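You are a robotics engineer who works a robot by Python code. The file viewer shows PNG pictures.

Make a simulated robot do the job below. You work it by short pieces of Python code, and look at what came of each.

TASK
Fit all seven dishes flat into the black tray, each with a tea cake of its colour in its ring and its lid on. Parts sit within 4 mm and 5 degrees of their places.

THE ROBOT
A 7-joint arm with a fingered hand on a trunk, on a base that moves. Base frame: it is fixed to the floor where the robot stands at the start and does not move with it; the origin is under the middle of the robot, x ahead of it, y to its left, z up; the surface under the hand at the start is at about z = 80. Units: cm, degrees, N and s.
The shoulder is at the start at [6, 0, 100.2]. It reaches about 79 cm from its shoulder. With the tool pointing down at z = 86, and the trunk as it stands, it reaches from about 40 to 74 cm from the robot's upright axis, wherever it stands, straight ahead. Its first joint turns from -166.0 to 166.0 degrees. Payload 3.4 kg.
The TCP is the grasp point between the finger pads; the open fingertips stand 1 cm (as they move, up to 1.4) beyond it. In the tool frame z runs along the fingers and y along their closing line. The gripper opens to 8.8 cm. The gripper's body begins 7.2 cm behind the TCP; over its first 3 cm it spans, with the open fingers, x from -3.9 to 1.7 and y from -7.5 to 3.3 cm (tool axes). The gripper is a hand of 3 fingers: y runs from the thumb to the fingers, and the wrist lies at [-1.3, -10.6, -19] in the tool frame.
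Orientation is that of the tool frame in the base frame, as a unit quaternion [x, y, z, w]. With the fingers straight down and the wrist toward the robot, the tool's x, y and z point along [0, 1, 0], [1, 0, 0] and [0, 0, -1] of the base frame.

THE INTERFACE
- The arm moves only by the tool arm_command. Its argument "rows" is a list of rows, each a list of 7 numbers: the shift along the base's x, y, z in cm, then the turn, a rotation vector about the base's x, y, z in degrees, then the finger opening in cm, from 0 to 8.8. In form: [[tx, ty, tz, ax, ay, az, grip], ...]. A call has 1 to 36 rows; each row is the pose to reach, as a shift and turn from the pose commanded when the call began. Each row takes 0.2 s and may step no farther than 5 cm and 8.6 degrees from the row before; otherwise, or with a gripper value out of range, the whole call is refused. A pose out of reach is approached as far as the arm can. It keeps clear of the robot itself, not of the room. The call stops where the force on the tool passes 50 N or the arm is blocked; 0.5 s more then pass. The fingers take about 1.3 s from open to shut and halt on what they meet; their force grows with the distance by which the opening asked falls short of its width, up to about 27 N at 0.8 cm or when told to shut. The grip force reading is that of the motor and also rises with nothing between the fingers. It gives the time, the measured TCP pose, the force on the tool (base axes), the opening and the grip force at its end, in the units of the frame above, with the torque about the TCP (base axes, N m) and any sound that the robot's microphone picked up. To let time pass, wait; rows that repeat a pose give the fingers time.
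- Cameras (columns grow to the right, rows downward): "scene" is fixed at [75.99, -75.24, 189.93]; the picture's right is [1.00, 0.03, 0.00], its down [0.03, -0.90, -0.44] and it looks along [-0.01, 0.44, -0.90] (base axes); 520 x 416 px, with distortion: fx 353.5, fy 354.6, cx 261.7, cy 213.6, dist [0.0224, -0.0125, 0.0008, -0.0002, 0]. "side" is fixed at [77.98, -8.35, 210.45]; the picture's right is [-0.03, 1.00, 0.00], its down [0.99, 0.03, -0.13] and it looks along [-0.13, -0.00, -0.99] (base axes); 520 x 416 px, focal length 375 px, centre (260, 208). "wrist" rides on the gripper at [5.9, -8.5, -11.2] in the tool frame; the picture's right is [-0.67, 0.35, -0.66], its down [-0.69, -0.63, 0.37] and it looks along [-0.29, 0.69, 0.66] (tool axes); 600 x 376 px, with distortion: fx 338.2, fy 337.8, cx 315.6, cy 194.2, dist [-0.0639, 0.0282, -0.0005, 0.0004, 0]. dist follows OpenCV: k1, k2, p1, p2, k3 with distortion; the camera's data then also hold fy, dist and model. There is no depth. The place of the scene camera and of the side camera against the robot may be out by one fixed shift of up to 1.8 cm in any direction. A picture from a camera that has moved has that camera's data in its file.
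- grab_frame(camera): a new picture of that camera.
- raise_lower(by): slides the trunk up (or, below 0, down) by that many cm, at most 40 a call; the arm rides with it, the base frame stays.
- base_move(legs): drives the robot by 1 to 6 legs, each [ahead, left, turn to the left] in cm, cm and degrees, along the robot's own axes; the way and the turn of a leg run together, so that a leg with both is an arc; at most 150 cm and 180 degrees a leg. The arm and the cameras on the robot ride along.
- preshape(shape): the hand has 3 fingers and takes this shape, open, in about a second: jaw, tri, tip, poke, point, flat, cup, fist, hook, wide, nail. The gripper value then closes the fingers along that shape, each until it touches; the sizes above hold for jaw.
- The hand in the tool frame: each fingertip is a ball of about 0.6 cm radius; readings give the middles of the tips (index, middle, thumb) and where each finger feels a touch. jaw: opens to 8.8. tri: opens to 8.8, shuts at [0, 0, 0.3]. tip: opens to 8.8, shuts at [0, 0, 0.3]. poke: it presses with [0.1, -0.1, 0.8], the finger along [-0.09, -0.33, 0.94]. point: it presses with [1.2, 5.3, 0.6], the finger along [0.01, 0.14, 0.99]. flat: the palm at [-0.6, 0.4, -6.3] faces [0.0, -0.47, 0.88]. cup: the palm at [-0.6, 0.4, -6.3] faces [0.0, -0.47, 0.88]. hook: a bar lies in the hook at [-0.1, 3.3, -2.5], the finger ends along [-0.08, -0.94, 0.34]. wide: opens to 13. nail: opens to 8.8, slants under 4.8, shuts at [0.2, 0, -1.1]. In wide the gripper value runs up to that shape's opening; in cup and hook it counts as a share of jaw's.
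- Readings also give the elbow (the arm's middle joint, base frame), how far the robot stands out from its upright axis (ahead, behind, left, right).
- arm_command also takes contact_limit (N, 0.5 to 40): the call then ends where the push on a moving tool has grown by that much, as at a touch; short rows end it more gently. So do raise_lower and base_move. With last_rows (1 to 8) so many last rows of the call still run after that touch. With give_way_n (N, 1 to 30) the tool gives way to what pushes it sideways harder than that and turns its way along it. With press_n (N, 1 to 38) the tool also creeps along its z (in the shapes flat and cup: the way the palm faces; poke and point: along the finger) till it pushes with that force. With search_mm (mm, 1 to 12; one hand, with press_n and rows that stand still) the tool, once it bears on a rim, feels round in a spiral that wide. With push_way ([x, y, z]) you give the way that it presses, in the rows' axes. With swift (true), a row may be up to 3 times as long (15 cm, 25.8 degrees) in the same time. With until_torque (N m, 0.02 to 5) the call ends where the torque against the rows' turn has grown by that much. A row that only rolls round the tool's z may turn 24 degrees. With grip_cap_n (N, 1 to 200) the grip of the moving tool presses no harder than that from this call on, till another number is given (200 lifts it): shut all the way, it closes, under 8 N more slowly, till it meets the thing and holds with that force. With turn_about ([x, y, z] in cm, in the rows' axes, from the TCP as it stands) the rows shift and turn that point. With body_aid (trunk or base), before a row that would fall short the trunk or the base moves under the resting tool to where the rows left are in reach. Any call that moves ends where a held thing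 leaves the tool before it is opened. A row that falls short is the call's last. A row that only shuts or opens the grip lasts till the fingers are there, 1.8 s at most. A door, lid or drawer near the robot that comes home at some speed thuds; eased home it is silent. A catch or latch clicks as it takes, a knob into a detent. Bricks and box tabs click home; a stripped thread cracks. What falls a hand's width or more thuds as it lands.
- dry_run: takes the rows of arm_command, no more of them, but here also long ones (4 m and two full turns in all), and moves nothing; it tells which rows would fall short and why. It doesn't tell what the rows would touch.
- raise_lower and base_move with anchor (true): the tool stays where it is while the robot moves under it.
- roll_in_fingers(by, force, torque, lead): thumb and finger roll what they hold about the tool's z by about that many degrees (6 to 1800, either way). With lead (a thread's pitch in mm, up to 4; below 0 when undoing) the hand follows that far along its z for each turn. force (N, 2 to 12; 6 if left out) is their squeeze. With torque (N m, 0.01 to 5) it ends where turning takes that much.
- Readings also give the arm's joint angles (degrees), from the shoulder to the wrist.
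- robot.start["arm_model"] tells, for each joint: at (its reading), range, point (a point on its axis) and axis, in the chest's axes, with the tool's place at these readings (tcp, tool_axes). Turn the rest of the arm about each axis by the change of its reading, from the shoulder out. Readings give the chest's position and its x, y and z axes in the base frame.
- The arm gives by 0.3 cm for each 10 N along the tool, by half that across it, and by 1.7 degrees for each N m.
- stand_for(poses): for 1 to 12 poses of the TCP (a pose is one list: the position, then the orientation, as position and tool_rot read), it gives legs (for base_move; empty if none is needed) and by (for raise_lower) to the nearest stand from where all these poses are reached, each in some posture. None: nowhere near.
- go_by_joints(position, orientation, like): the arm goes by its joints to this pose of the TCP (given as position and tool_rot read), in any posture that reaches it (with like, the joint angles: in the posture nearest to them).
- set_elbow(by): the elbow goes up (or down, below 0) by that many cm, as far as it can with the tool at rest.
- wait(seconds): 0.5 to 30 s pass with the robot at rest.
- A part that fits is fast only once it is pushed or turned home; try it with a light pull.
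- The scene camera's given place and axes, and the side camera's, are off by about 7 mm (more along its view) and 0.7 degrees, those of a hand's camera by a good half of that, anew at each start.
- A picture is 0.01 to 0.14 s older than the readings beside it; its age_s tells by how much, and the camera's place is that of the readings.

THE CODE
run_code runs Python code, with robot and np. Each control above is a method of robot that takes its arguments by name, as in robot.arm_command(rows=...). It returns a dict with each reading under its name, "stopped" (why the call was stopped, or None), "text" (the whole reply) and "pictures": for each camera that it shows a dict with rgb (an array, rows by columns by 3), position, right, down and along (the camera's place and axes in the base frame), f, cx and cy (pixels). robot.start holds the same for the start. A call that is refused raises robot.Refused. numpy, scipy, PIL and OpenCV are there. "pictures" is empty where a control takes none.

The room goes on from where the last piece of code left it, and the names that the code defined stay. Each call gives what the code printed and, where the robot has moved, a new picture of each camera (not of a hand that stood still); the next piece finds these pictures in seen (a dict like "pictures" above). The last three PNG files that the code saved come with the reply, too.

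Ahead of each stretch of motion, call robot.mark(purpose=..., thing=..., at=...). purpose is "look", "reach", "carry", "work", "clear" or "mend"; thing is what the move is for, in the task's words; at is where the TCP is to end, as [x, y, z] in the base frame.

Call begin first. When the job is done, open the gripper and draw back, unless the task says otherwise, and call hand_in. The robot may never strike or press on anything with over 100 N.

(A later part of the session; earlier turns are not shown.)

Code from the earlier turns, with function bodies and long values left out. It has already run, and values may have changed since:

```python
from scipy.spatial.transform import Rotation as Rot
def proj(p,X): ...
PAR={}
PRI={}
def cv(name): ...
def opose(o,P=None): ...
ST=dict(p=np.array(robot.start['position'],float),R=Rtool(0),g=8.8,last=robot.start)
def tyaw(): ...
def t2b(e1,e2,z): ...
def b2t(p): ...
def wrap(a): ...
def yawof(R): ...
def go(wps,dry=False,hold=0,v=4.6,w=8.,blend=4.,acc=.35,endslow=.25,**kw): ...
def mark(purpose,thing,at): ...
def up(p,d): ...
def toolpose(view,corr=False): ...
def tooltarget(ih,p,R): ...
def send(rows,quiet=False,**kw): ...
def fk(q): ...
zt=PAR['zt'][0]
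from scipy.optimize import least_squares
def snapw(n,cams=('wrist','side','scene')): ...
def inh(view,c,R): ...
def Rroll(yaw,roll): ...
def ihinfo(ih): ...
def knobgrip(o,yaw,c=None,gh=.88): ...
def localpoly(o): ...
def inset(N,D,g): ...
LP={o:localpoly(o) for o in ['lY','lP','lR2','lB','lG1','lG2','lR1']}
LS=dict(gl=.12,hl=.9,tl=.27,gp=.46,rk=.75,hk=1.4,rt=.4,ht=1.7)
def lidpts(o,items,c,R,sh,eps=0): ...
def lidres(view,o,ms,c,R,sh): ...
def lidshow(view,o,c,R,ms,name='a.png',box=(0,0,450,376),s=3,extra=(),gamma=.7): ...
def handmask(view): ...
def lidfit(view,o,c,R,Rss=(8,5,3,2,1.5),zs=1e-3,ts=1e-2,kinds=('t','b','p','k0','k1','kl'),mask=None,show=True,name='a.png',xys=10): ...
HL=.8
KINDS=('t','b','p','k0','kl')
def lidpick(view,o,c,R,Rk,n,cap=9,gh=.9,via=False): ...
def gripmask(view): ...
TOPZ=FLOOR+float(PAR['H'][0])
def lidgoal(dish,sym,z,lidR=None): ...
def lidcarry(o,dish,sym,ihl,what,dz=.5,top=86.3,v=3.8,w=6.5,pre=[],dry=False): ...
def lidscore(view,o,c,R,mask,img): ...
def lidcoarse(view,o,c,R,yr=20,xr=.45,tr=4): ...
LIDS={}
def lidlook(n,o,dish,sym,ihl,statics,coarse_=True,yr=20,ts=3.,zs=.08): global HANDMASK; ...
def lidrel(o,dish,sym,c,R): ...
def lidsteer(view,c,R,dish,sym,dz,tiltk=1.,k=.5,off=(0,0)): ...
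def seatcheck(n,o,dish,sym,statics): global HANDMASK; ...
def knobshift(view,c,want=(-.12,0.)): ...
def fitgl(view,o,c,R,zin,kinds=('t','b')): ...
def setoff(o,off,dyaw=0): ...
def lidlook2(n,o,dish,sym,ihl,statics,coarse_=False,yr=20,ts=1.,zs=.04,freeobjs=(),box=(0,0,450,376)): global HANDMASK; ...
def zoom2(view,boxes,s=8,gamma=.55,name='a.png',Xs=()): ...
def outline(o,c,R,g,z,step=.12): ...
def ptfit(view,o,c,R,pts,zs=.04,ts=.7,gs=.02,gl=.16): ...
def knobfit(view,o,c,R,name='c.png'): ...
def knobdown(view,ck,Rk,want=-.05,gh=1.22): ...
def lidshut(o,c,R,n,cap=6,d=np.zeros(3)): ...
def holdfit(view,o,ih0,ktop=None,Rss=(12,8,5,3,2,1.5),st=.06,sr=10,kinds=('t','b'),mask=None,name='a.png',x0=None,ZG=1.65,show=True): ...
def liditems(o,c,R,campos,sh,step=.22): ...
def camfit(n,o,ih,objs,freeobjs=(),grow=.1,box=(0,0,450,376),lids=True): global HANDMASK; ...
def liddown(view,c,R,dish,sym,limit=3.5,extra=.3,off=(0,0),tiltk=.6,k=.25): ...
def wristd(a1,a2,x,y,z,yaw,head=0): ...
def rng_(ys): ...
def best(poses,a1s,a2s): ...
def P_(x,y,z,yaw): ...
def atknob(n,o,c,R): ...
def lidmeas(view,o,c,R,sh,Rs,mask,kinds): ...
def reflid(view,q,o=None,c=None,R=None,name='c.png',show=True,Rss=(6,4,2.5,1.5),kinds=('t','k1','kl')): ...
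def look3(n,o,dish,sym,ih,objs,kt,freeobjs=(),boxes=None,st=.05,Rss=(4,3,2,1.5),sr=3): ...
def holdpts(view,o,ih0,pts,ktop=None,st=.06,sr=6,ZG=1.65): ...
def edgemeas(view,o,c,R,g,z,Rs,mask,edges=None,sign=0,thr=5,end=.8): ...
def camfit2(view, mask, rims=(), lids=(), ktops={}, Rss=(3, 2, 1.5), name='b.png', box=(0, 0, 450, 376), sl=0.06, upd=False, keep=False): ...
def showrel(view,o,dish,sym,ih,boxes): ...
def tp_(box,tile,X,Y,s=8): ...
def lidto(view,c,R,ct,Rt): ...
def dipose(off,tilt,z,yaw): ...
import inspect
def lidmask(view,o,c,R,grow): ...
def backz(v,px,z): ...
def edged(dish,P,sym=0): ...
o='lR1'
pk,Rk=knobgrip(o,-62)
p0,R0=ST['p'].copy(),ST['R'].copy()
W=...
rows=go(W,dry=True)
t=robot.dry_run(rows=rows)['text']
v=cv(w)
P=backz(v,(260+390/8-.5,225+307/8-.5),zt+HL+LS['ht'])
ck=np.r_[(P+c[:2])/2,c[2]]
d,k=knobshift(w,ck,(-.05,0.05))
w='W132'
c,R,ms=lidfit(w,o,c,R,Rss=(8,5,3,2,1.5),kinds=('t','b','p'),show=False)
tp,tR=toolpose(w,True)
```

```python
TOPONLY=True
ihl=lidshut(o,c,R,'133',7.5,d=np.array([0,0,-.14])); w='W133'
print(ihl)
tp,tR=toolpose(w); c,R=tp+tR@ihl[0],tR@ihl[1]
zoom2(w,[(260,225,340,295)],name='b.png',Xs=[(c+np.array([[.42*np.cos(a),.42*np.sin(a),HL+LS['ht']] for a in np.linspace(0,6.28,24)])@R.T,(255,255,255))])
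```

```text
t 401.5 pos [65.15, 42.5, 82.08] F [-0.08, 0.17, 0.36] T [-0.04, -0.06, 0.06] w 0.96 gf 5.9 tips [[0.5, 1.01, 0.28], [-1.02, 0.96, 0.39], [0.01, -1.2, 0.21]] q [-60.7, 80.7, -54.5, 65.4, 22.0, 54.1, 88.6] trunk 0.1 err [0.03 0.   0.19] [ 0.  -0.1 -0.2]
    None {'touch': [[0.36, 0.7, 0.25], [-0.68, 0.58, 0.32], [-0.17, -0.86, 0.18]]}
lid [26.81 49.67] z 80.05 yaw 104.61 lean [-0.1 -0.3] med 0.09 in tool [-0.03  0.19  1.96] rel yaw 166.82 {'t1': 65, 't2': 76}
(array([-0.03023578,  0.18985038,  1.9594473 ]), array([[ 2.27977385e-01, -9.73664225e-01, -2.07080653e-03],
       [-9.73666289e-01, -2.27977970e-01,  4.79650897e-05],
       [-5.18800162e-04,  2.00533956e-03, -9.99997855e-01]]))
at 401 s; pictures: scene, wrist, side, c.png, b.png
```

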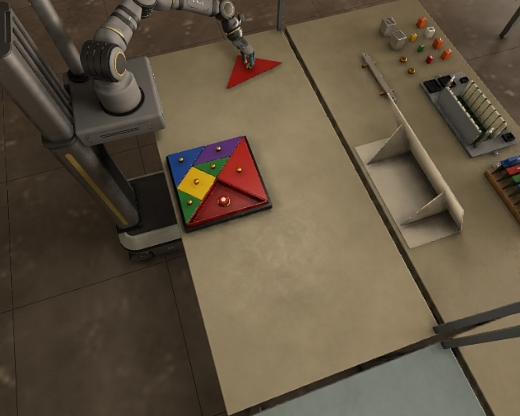

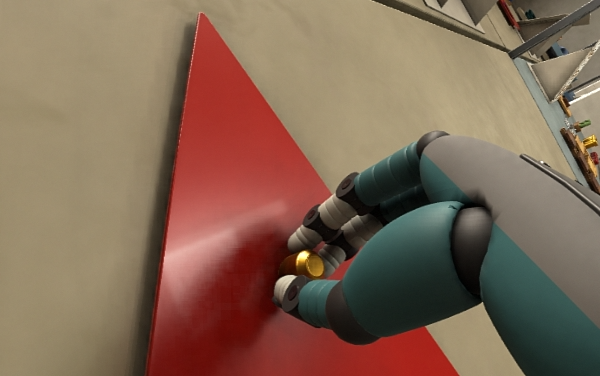

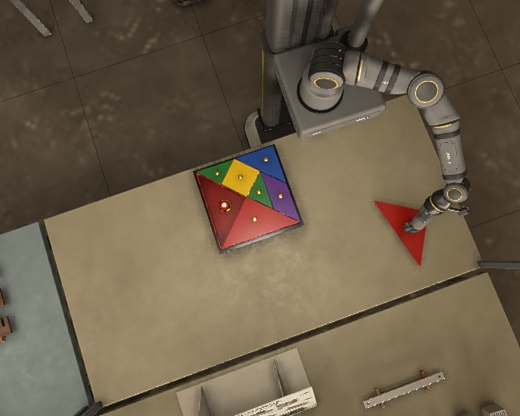

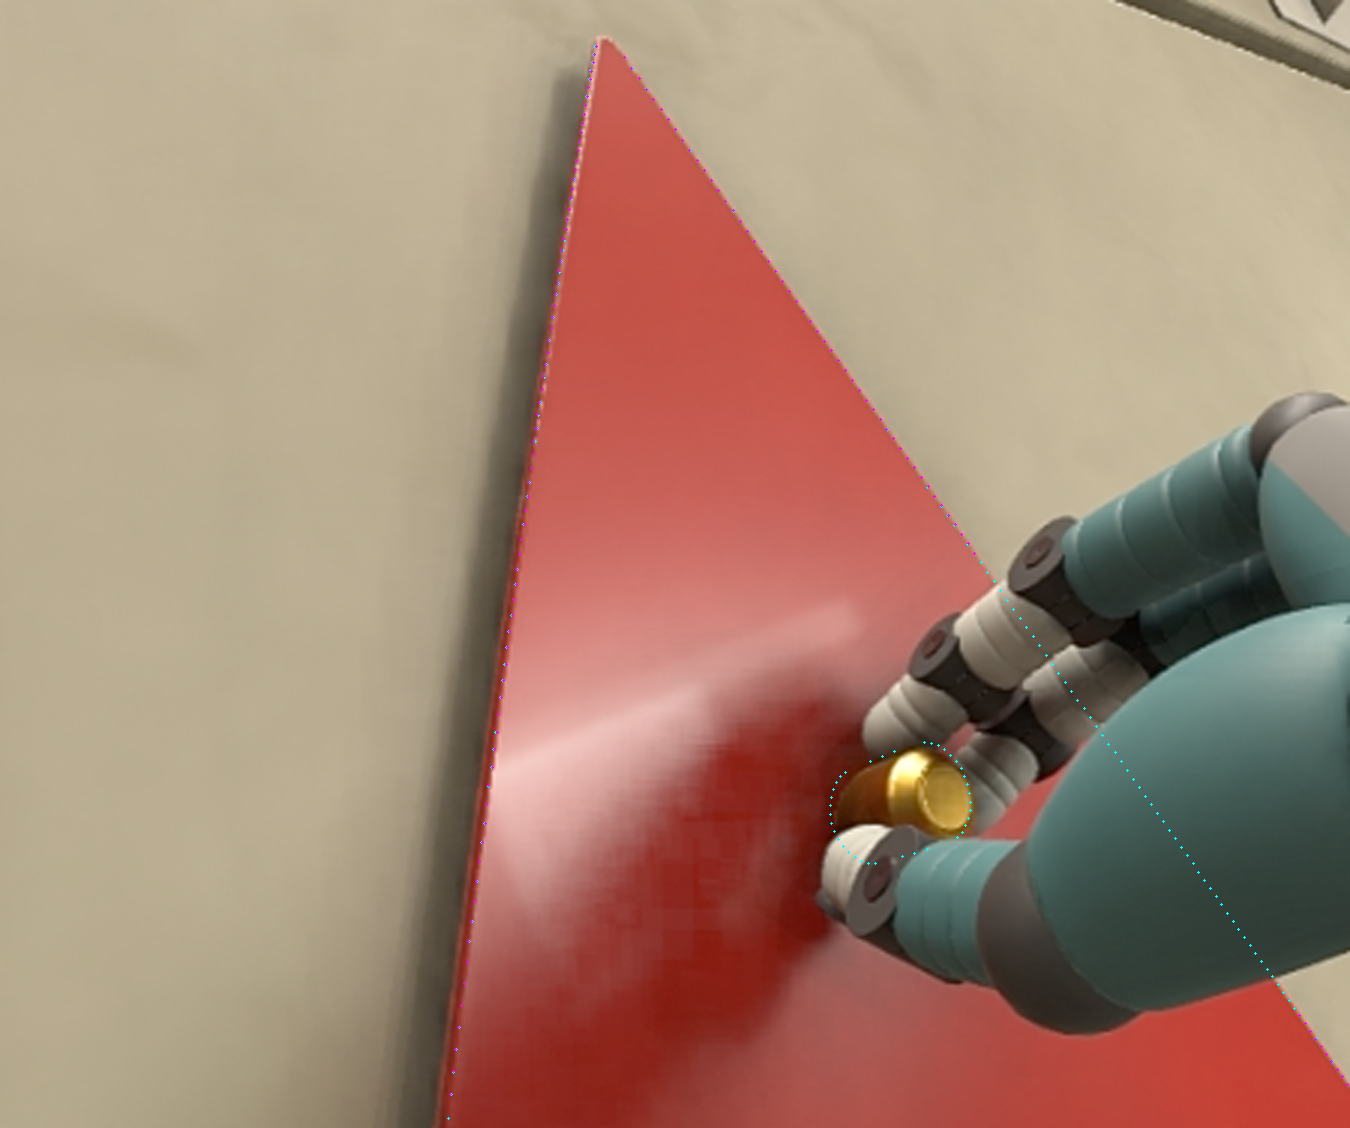

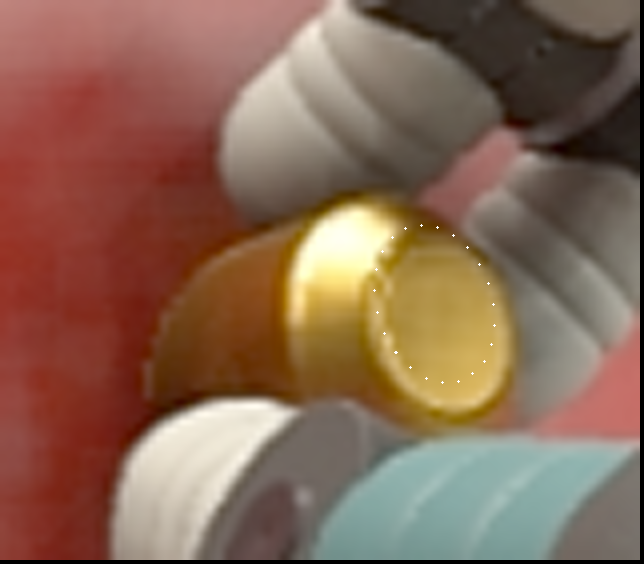

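```python
dish='R1@t'; sym=0
pt,Rt=lidgoal(dish,sym,TOPZ+.7); ph,Rh=tooltarget(ihl,pt,Rt); print(b2t(ph[:2]),wrap(yawof(Rh)-tyaw()))
p0,R0=ST['p'].copy(),ST['R'].copy()
W=[(np.r_[p0[:2],87.5],R0,0,4),(t2b(21,28,90.3),Rroll(-67,0),0,8),(t2b(13,4,90.3),Rroll(-73,0),0)]
rows=go(W+[(up(ph,3),Rh,0,1.5),(up(ph,-1.2),Rh,0)],dry=True,v=3.6,w=6); t=robot.dry_run(rows=rows)['text']; print(len(rows),t[:100]); assert 'every row' in t
mark('carry','lid of a large red dish',up(ph,-1.25))
r=go(W,v=3.4,w=6,hold=1)
snapw('134'); w='W134'
zoom2(w,[(275,225,355,295)],name='b.png')
```

```text
[-0.05960699 -8.06672277] -76.51711611846628
24 every row is in reach
24 every row is in reach
fingertips at the last pose, as now bent (base frame): [[62.0, -21.9, 85.7], [
t 406.2 pos [68.81, -5.47, 90.6] F [0.3, -0.1, -1.5] T [0.02, 0.01, 0.01] w 0.88 gf 7.0 tips [[0.56, 0.93, 0.28], [-0.86, 0.94, 0.33], [0.08, -1.24, 0.24]] q [-13.6, 42.3, -49.9, 114.1, 16.4, 10.3, 36.1] trunk 0.1 err [-0.05 -0.14  0.3 ] [-0.1 -0.1 -0.2]
    None {'touch': [[0.32, 0.55, 0.29], [-0.69, 0.69, 0.31], [-0.01, -0.87, 0.32]]}
at 406 s; pictures: scene, wrist, side, b.png
```

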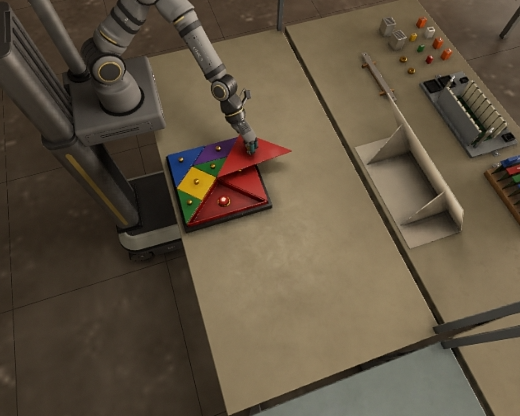

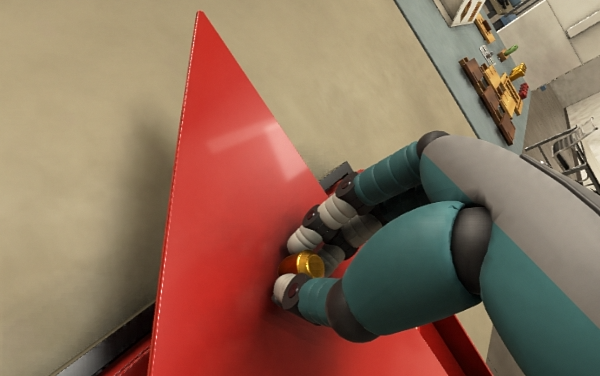

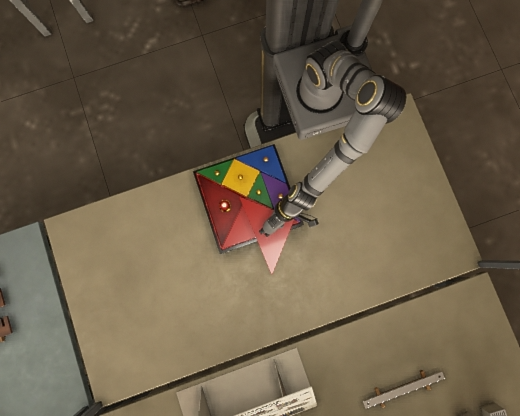

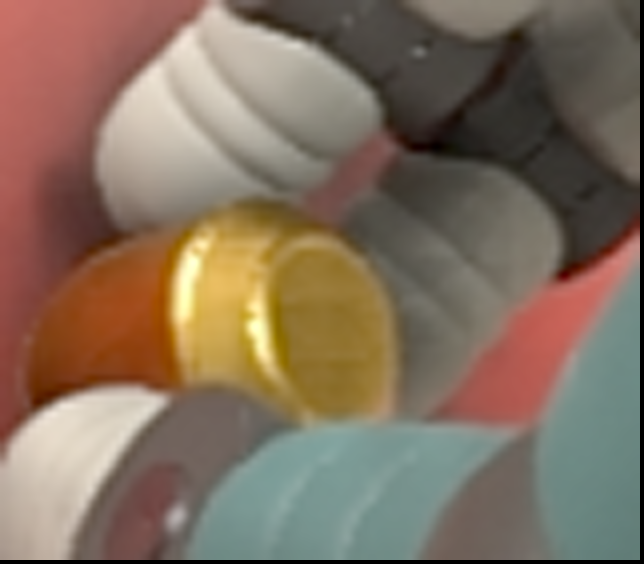

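```python
kt=np.array([275+328/8-.5,225+327/8-.5]); print(kt)
c,R=holdfit(w,o,ihl,ktop=kt,Rss=(8,5,3,2,1.5),kinds=('t',),name='a.png')
ih1=inh(w,c,R)
BX=[(165,0,245,70),(265,130,345,200),(120,306,200,376),(395,306,475,376)]
zoom2(w,BX,name='c.png',Xs=[(outline(o,c,R,LS['gl'],.8,.2),(0,255,255))])
```

```text
[315.5   265.375]
shift [-0.04 -0.14 -0.05] turn(tool) [ 2.3  2.2 -0.2] sd [0.02 0.02 0.03 0.17 0.14 0.09] lean [-0.5 -3.2] med 0.14 in tool [-0.01 -0.01  1.91] 140
at 406 s; pictures: a.png, c.png
```

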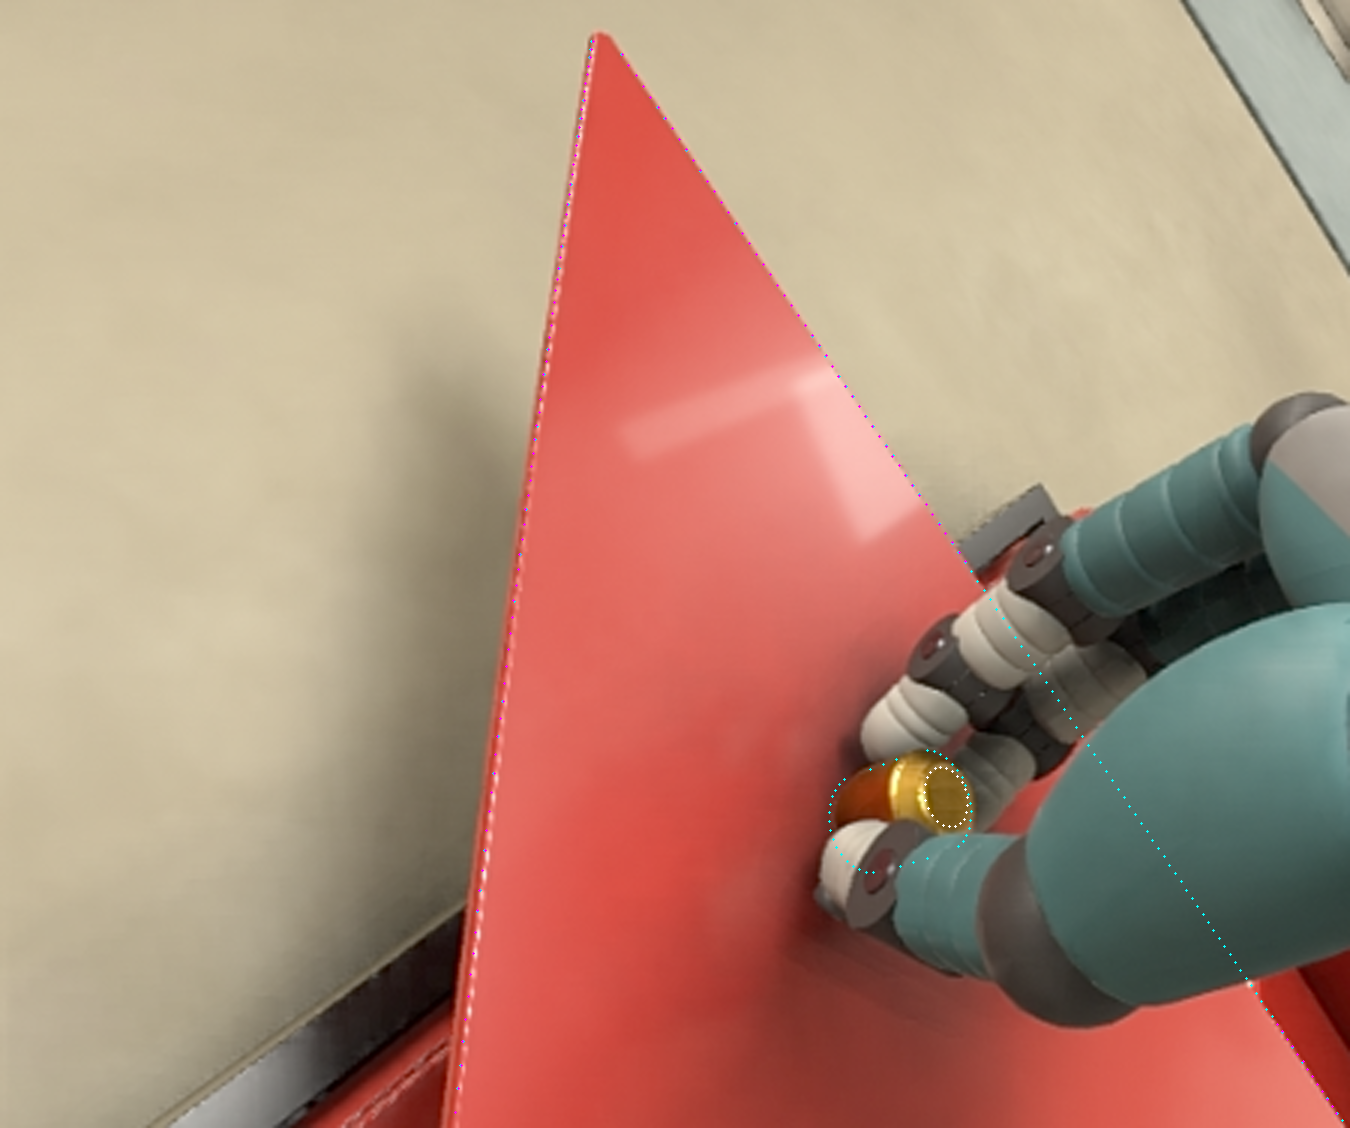

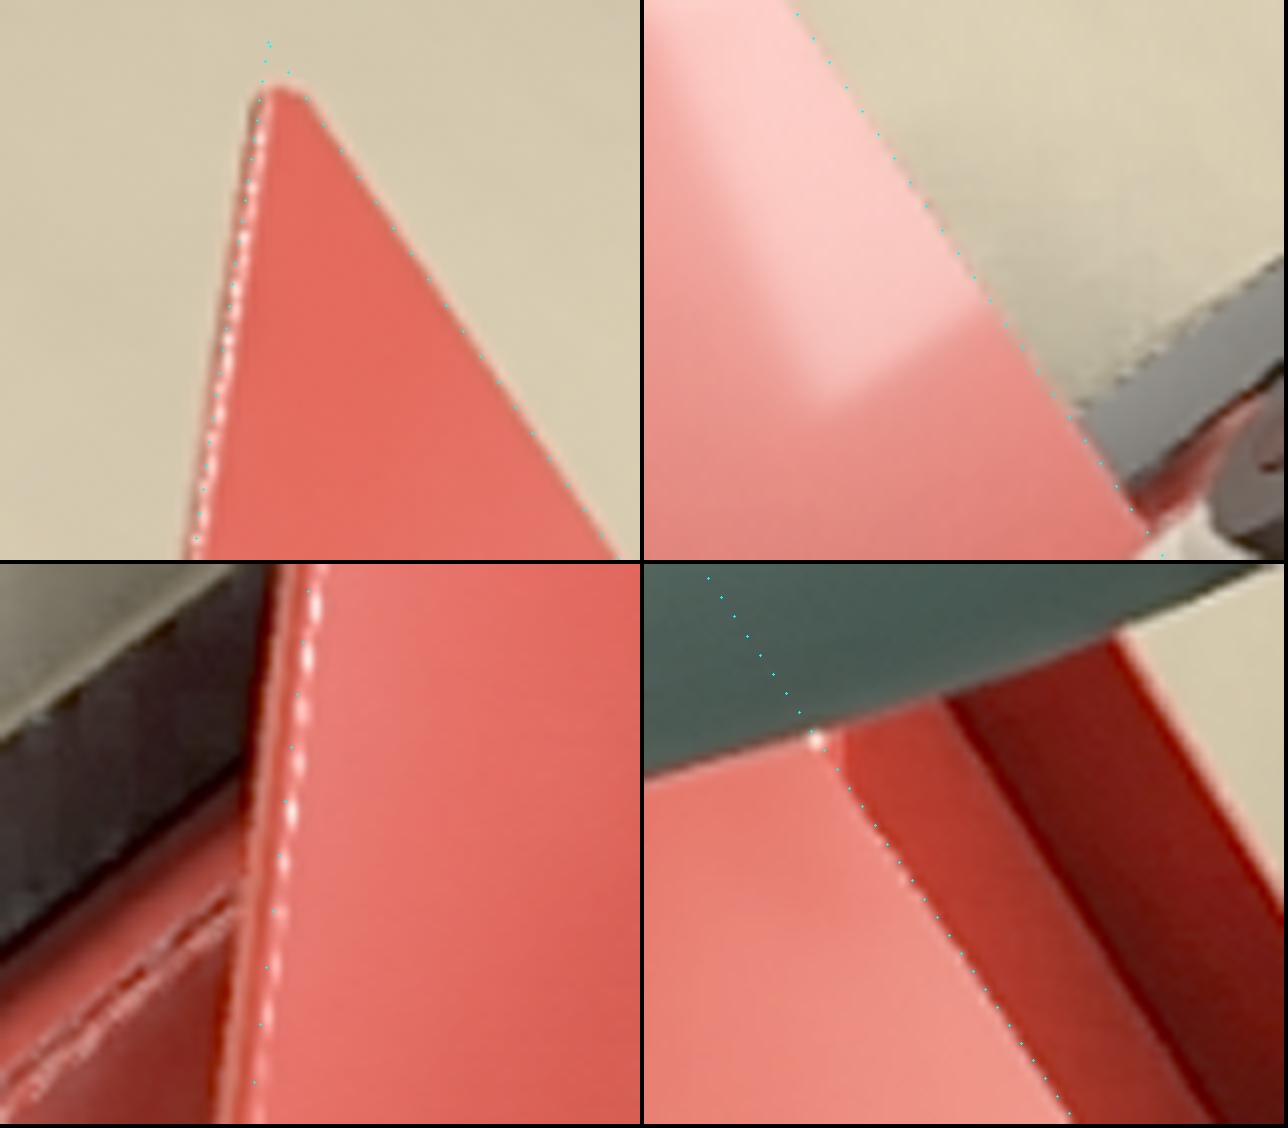

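```python
c0_,R0_=holdfit('W133',o,ihl,ktop=np.array([260+443/8-.5,225+324/8-.5]),Rss=(3,2,1.5),kinds=('t',),name='a.png')
print(c0_, zt)
ih0=inh('W133',c0_,R0_)
print('rel turn in tool',np.degrees(Rot.from_matrix(ih1[1]@ih0[1].T).as_rotvec()).round(2))
# manual points on the highlight
pts=[tp_(BX,0,262,135)+(2,),tp_(BX,0,228,340)+(2,),tp_(BX,0,197,540)+(2,),tp_(BX,2,315,605)+(2,),tp_(BX,2,291,810)+(2,),tp_(BX,2,260,1100)+(2,),tp_(BX,0,325,122)+(1,),tp_(BX,0,600,528)+(1,),tp_(BX,1,795,15)+(1,),tp_(BX,1,1060,408)+(1,),tp_(BX,3,818,742)+(1,),tp_(BX,3,1060,1100)+(1,)]
c_,R_=holdpts(w,o,ih1,pts,kt)
```

```text
shift [-0.05 -0.1  -0.04] turn(tool) [-0.3  0.  -0.1] sd [0.02 0.01 0.03 0.16 0.17 0.09] lean [-0.4 -0.1] med 0.1 in tool [-0.08  0.1   1.92] 141
[65.22135049 42.2747908  80.08900724] 80.07703738079324
rel turn in tool [ 2.59  2.21 -0.07]
res [-0.4  0.1  0.4 -0.1  0.1 -0.   0.2  0.2 -0.3 -0.3  0.1  0.2] [2, 2, 2, 2, 2, 2, 1, 1, 1, 1, 1, 1] knob [ 0. -0.] shift [-0.02  0.01 -0.  ] turn [0.1 0.1 0. ] lean [-0.5 -3.4] in tool [-0.03 -0.01  1.91] sd [0.02 0.02 0.04 0.2  0.17 0.09]
at 406 s; pictures: a.png
```

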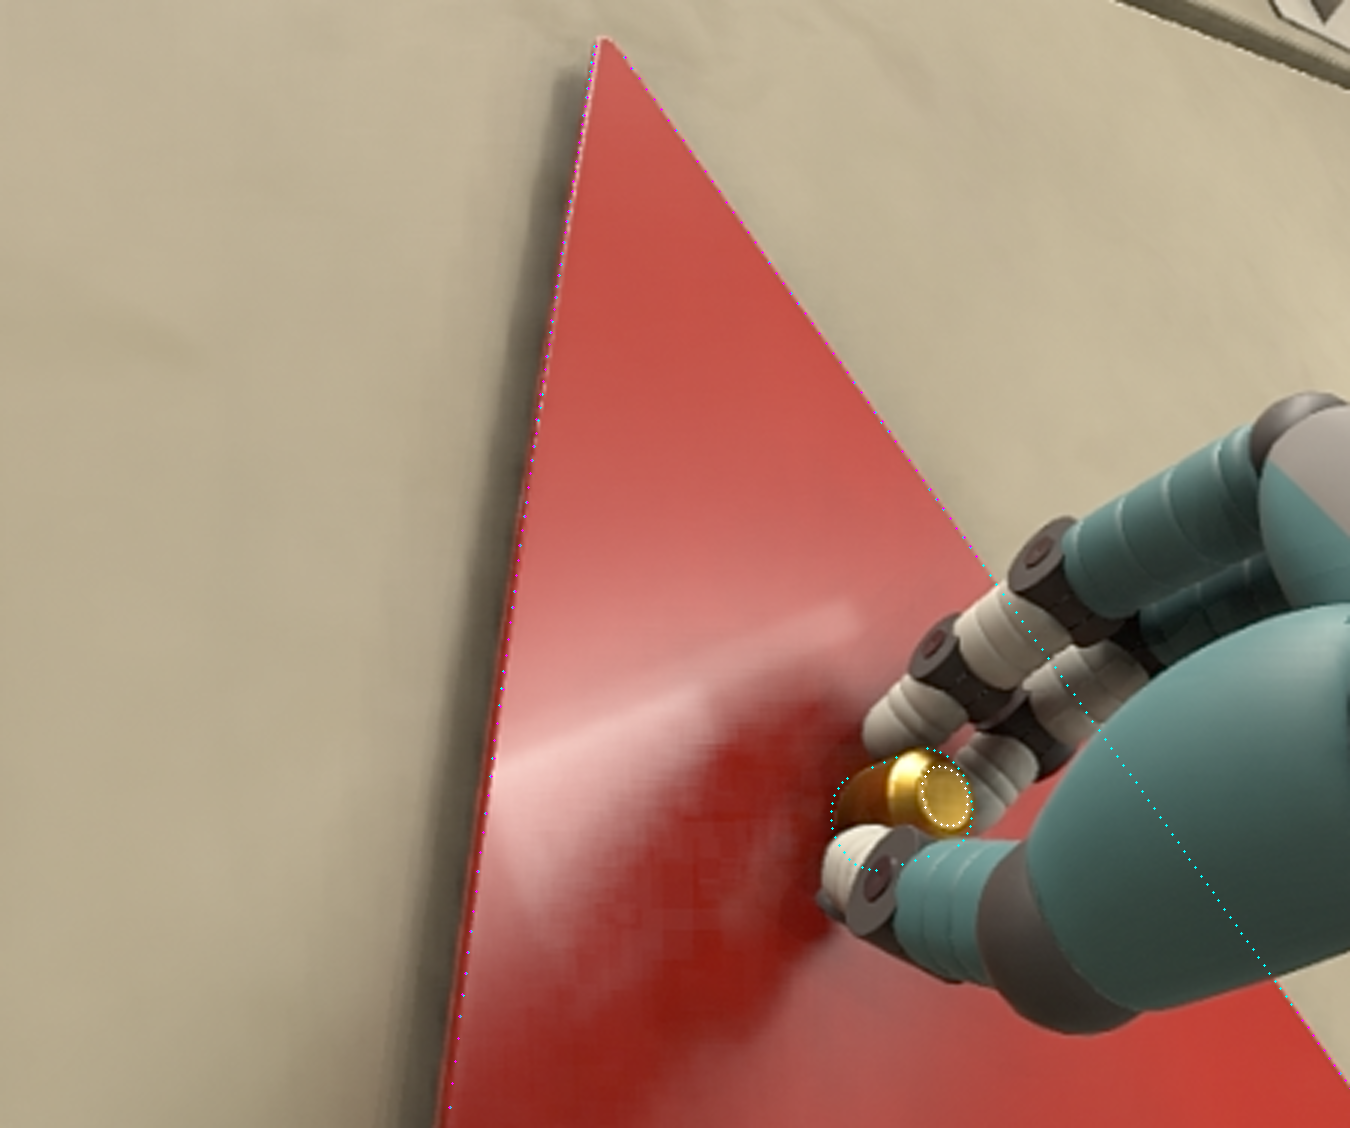

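```python
pd,Rd=lidgoal(dish,sym,TOPZ); ap=Rd[:,0]; ax=np.cross([0,0,1],ap)
ct,Rt=dipose(.35,2.5,1.0,0); ph,Rh=tooltarget(ih1,ct,Rt)
W=[(up(ph,2.6),Rh,0,2.5),(ph,Rh,0)]
rows=go(W+[(up(ph,-1.6),Rh,0)],dry=True,v=3.2,w=4); t=robot.dry_run(rows=rows)['text']; print(len(rows),t[:40]); assert 'every row' in t
r=go(W,v=3.2,w=4,hold=2)
snapw('135'); w='W135'
zoom2(w,[(275,225,355,295)],name='b.png')
```

```text
10 every row is in reach
10 every row is in reach
fingertips at the 
t 408.8 pos [61.3, -21.55, 87.34] F [-0.46, 0.03, -1.21] T [0.0, -0.01, 0.02] w 0.88 gf 7.6 tips [[0.56, 0.93, 0.28], [-0.86, 0.94, 0.33], [0.08, -1.24, 0.24]] q [23.4, 41.1, -34.3, 116.4, 6.8, -7.9, 23.9] trunk 0.1 err [ 0.07  0.06 -0.01] [0.3 0.2 0.1]
    None {'touch': [[0.28, 0.57, 0.27], [-0.65, 0.51, 0.31], [-0.02, -0.8, 0.3]]}
at 409 s; pictures: scene, wrist, side, b.png
```

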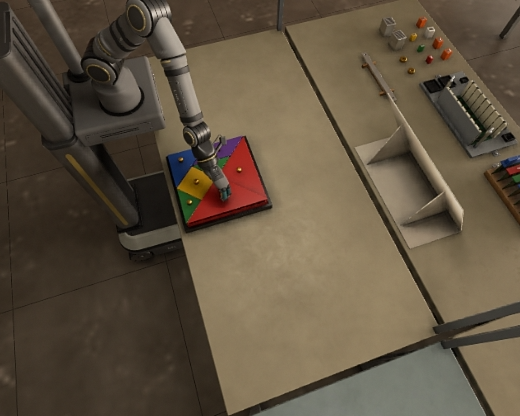

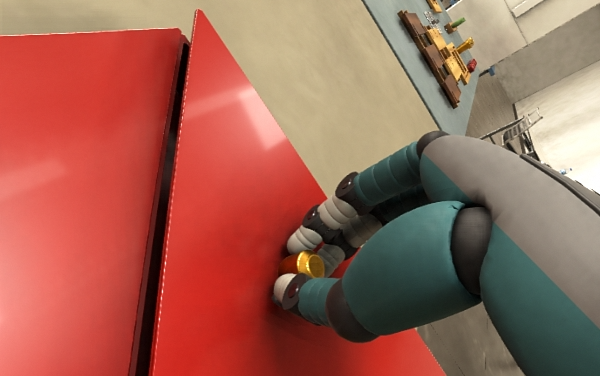

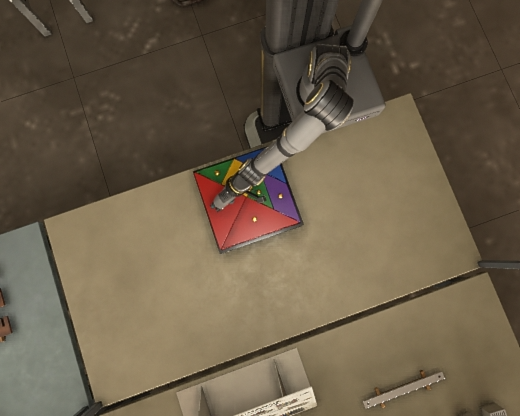

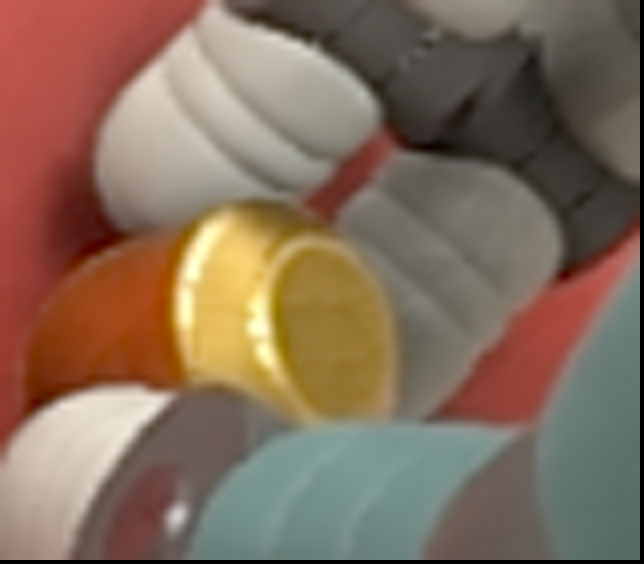

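```python
kt=np.array([275+328/8-.5,225+330/8-.5])
c,R=holdfit(w,o,ih1,ktop=kt,Rss=(4,3,2,1.5),kinds=('t',),name='a.png',sr=3)
ih2=inh(w,c,R)
BX=[(145,0,225,70),(125,130,205,200),(100,306,180,376),(0,5,80,75)]
showrel(w,o,dish,sym,ih2,BX)
zoom2(w,BX,name='b.png',gamma=.45)
d=c-pd; print('along ap %.2f  across %.2f'%(d@ap,d@ax))
```

```text
shift [-0.   -0.03 -0.02] turn(tool) [ 0.5  0.7 -0.4] sd [0.01 0.02 0.03 0.18 0.14 0.12] lean [-0.8  1.2] med 0.2 in tool [ 0.01 -0.06  1.89] 139
lid - dish: base [ 0.05 -0.23] plug above rim 0.91 yaw 0.54 corners dz [0.72 0.97 1.12]
along ap -0.23  across 0.04
at 409 s; pictures: a.png, c.png, b.png
```

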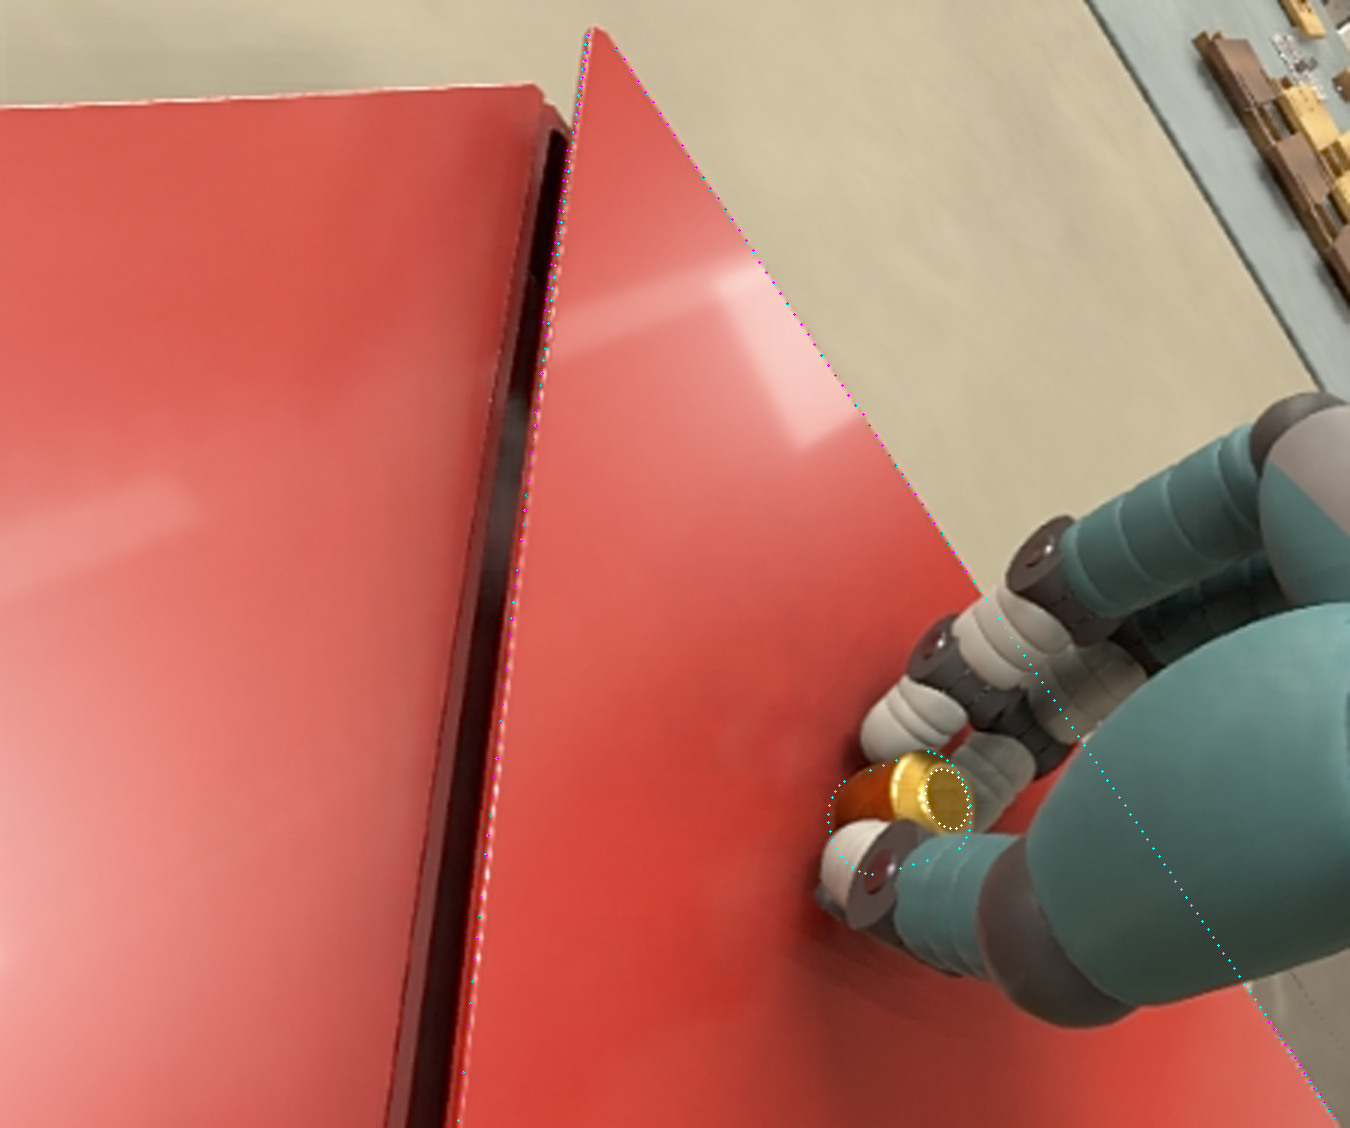

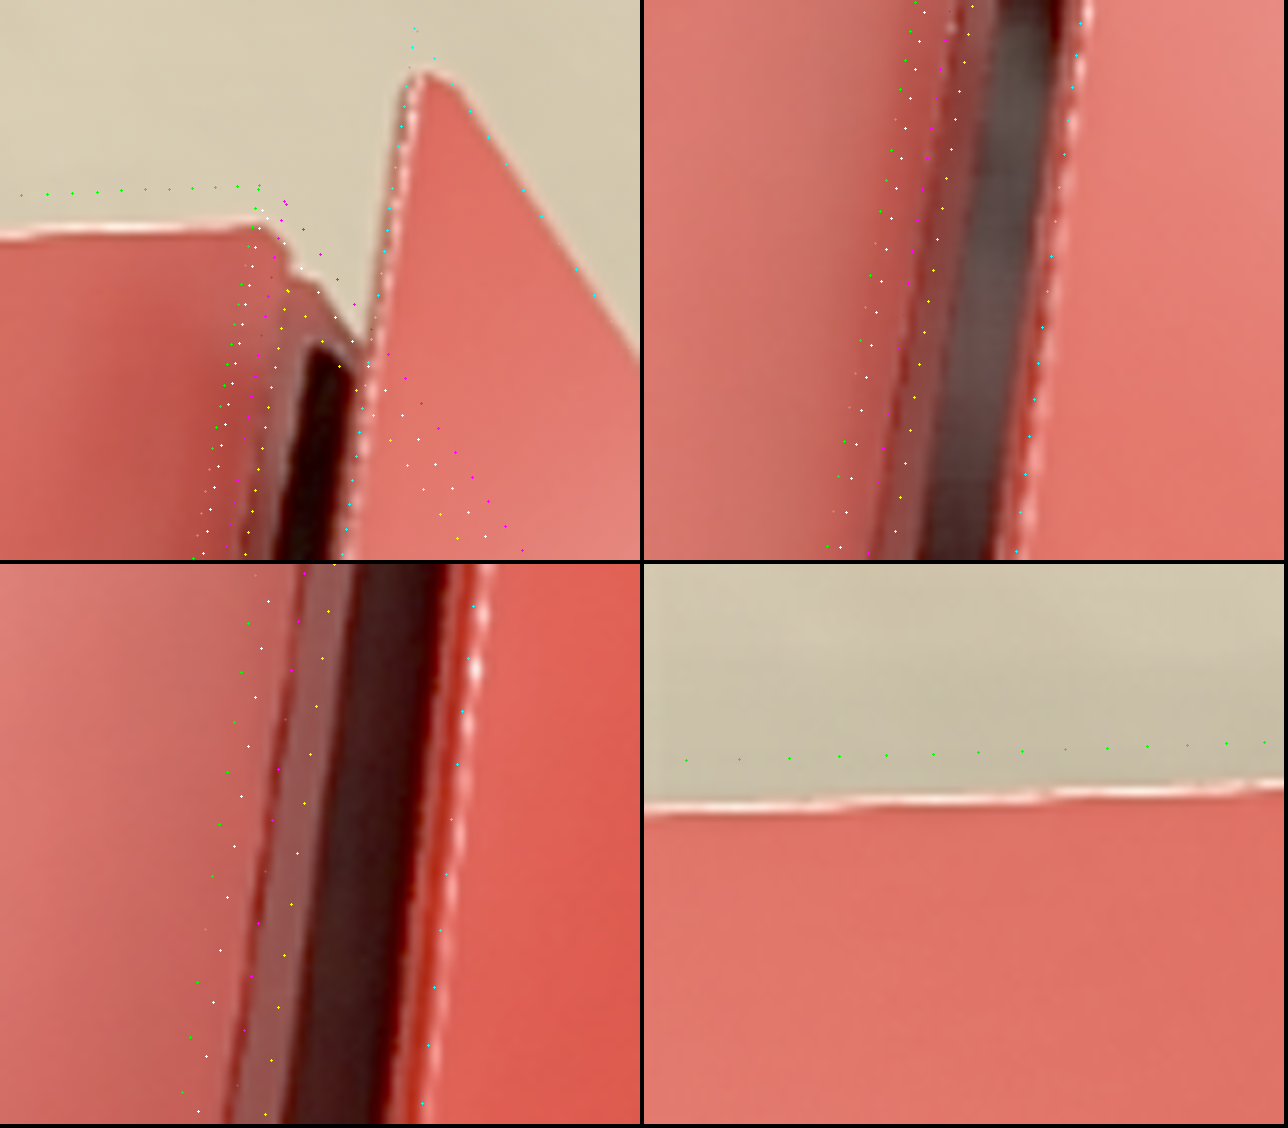

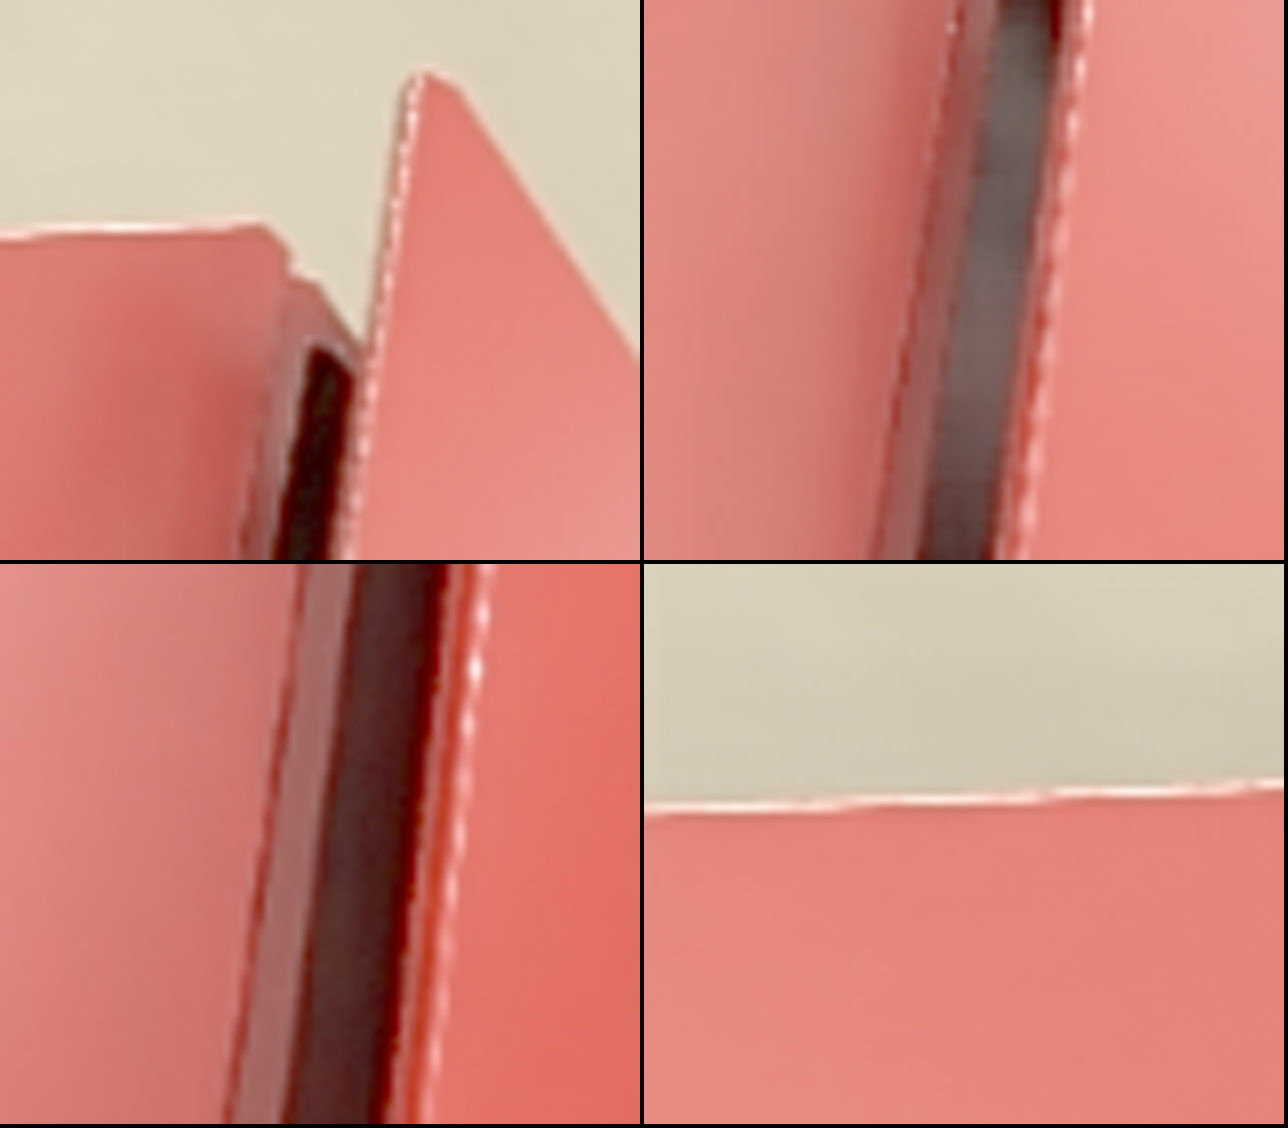

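```python
def camman(view,items,sp=(.15,.15,.08),sr=.2):
    # items: (c,R,o,inset,z,edge,px)
    key='v_'+view
    def res(x):
        PAR[key][:]=x; v=cv(view); out=[]
        for (cc,RR,oo,g,z,e,px) in items:
            N,D=LP[oo]; V=inset(N,D,g); n=len(V)
            X=cc+np.array([np.r_[V[e]*(1-t)+V[(e+1)%n]*t,z] for t in np.linspace(-.03,1.03,200)])@RR.T
            ang=np.arccos(((X-np.array(v['position']))@np.array(v['along']))/np.linalg.norm(X-np.array(v['position']),axis=1))
            C=proj(v,X[ang<1.]); q=np.array(px[:2]); k=min(np.linalg.norm(C-q,axis=1).argmin(),len(C)-2); t=C[k+1]-C[k]; t/=np.linalg.norm(t)
            out.append(t[0]*(q[1]-C[k][1])-t[1]*(q[0]-C[k][0]))
        return np.array(out)
    F=lambda x: np.r_[res(x)/.5,x*PRI]
    sol=least_squares(F,np.zeros(6),diff_step=None,x_scale=.1); r=res(sol.x); print('v',sol.x.round(2),'res',r.round(1)); return sol.x
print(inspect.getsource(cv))
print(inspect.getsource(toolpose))
```

```text
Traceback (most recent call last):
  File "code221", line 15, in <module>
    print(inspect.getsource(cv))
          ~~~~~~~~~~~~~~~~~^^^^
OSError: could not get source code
at 409 s; pictures: none, as the robot has not moved
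```

```python
key='v_'+w
for i in range(6):
    PAR[key][:]=0; a0=toolpose(w,True); PAR[key][i]=1; a1=toolpose(w,True)
    print(i,(a1[0]-a0[0]).round(2),np.degrees(Rot.from_matrix(a1[1]@a0[1].T).as_rotvec()).round(2))
PAR[key][:]=0
print(LIDS['lR2'][0],b2t(LIDS['lR2'][0][:2]), inset(*LP['lR1'],0))
```

```text
0 [-0.35 -0.6   0.72] [0. 0. 0.]
1 [-0.92  0.1  -0.38] [0. 0. 0.]
2 [ 0.16 -0.79 -0.59] [0. 0. 0.]
3 [-0.25  0.07 -0.07] [ 0.35  0.6  -0.72]
4 [ 0.09  0.17 -0.18] [ 0.92 -0.1   0.38]
5 [-0.02 -0.03  0.03] [-0.16  0.79  0.59]
[ 65.73070316 -10.96429586  83.87707077] [ 8.05156154 -0.13601928] [[ 8.15767596e+00  2.61459992e-15]
 [-5.76834799e+00  1.39260239e+01]
 [-5.76834799e+00 -1.39260239e+01]]
at 409 s; pictures: none, as the robot has not moved
```

```python
PRI=1/np.array([.15,.15,.15,.15,.15,.15])
cR,RR_=LIDS['lR2']
items=[(pd,Rd,'lR1',.34,0,2,tp_(BX,*t)) for t in [(0,303,375),(0,277,540),(1,988,40),(1,958,280),(1,922,540),(2,352,600),(2,320,830),(2,286,1100)]]
items+=[(pd,Rd,'lR1',.34,0,1,tp_(BX,0,340,362)),(pd,Rd,'lR1',.08,0,1,tp_(BX,0,338,315))]
it2=[(cR,RR_,'lR2',.13,.8,1,tp_(BX,*t)) for t in [(0,40,234),(0,220,228),(3,700,806),(3,1250,787)]]
it2+=[(cR,RR_,'lR2',.13,.8,0,tp_(BX,*t)) for t in [(2,295,590),(2,258,860),(2,224,1110),(1,888,410)]]
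for its in (items+it2,items):
    camman(w,its)
    tp,tR=toolpose(w,True); c,R=tp+tR@ih2[0],tR@ih2[1]; lidrel(o,dish,sym,c,R); d=c-pd; print('along ap %.2f  across %.2f'%(d@ap,d@ax), 'tool shift',(tp-toolpose(w)[0]).round(2))
showrel(w,o,dish,sym,ih2,BX)
```

```text
v [-0.01 -0.08 -0.26 -0.14  0.02  0.19] res [-0.1 -0.2  1.   0.4  0.2  1.   1.4  1.4  0.3  0.4 -0.2 -0.6  0.4 -0.1
  1.1  1.2  1.3  0.9]
lid - dish: base [ 0.12 -0.03] plug above rim 1.10 yaw 0.76 corners dz [0.91 1.17 1.29]
along ap -0.07  across -0.10 tool shift [0.07 0.2  0.19]
v [-0.04 -0.11 -0.06 -0.17  0.15  0.21] res [-0.3 -0.4  0.6 -0.2 -0.4 -0.   0.3  0.2 -0.1  0. ]
lid - dish: base [ 0.2  -0.16] plug above rim 0.96 yaw 0.84 corners dz [0.78 1.01 1.15]
along ap -0.22  across -0.13 tool shift [0.15 0.07 0.05]
lid - dish: base [ 0.2  -0.16] plug above rim 0.96 yaw 0.84 corners dz [0.78 1.01 1.15]
at 409 s; pictures: c.png
```

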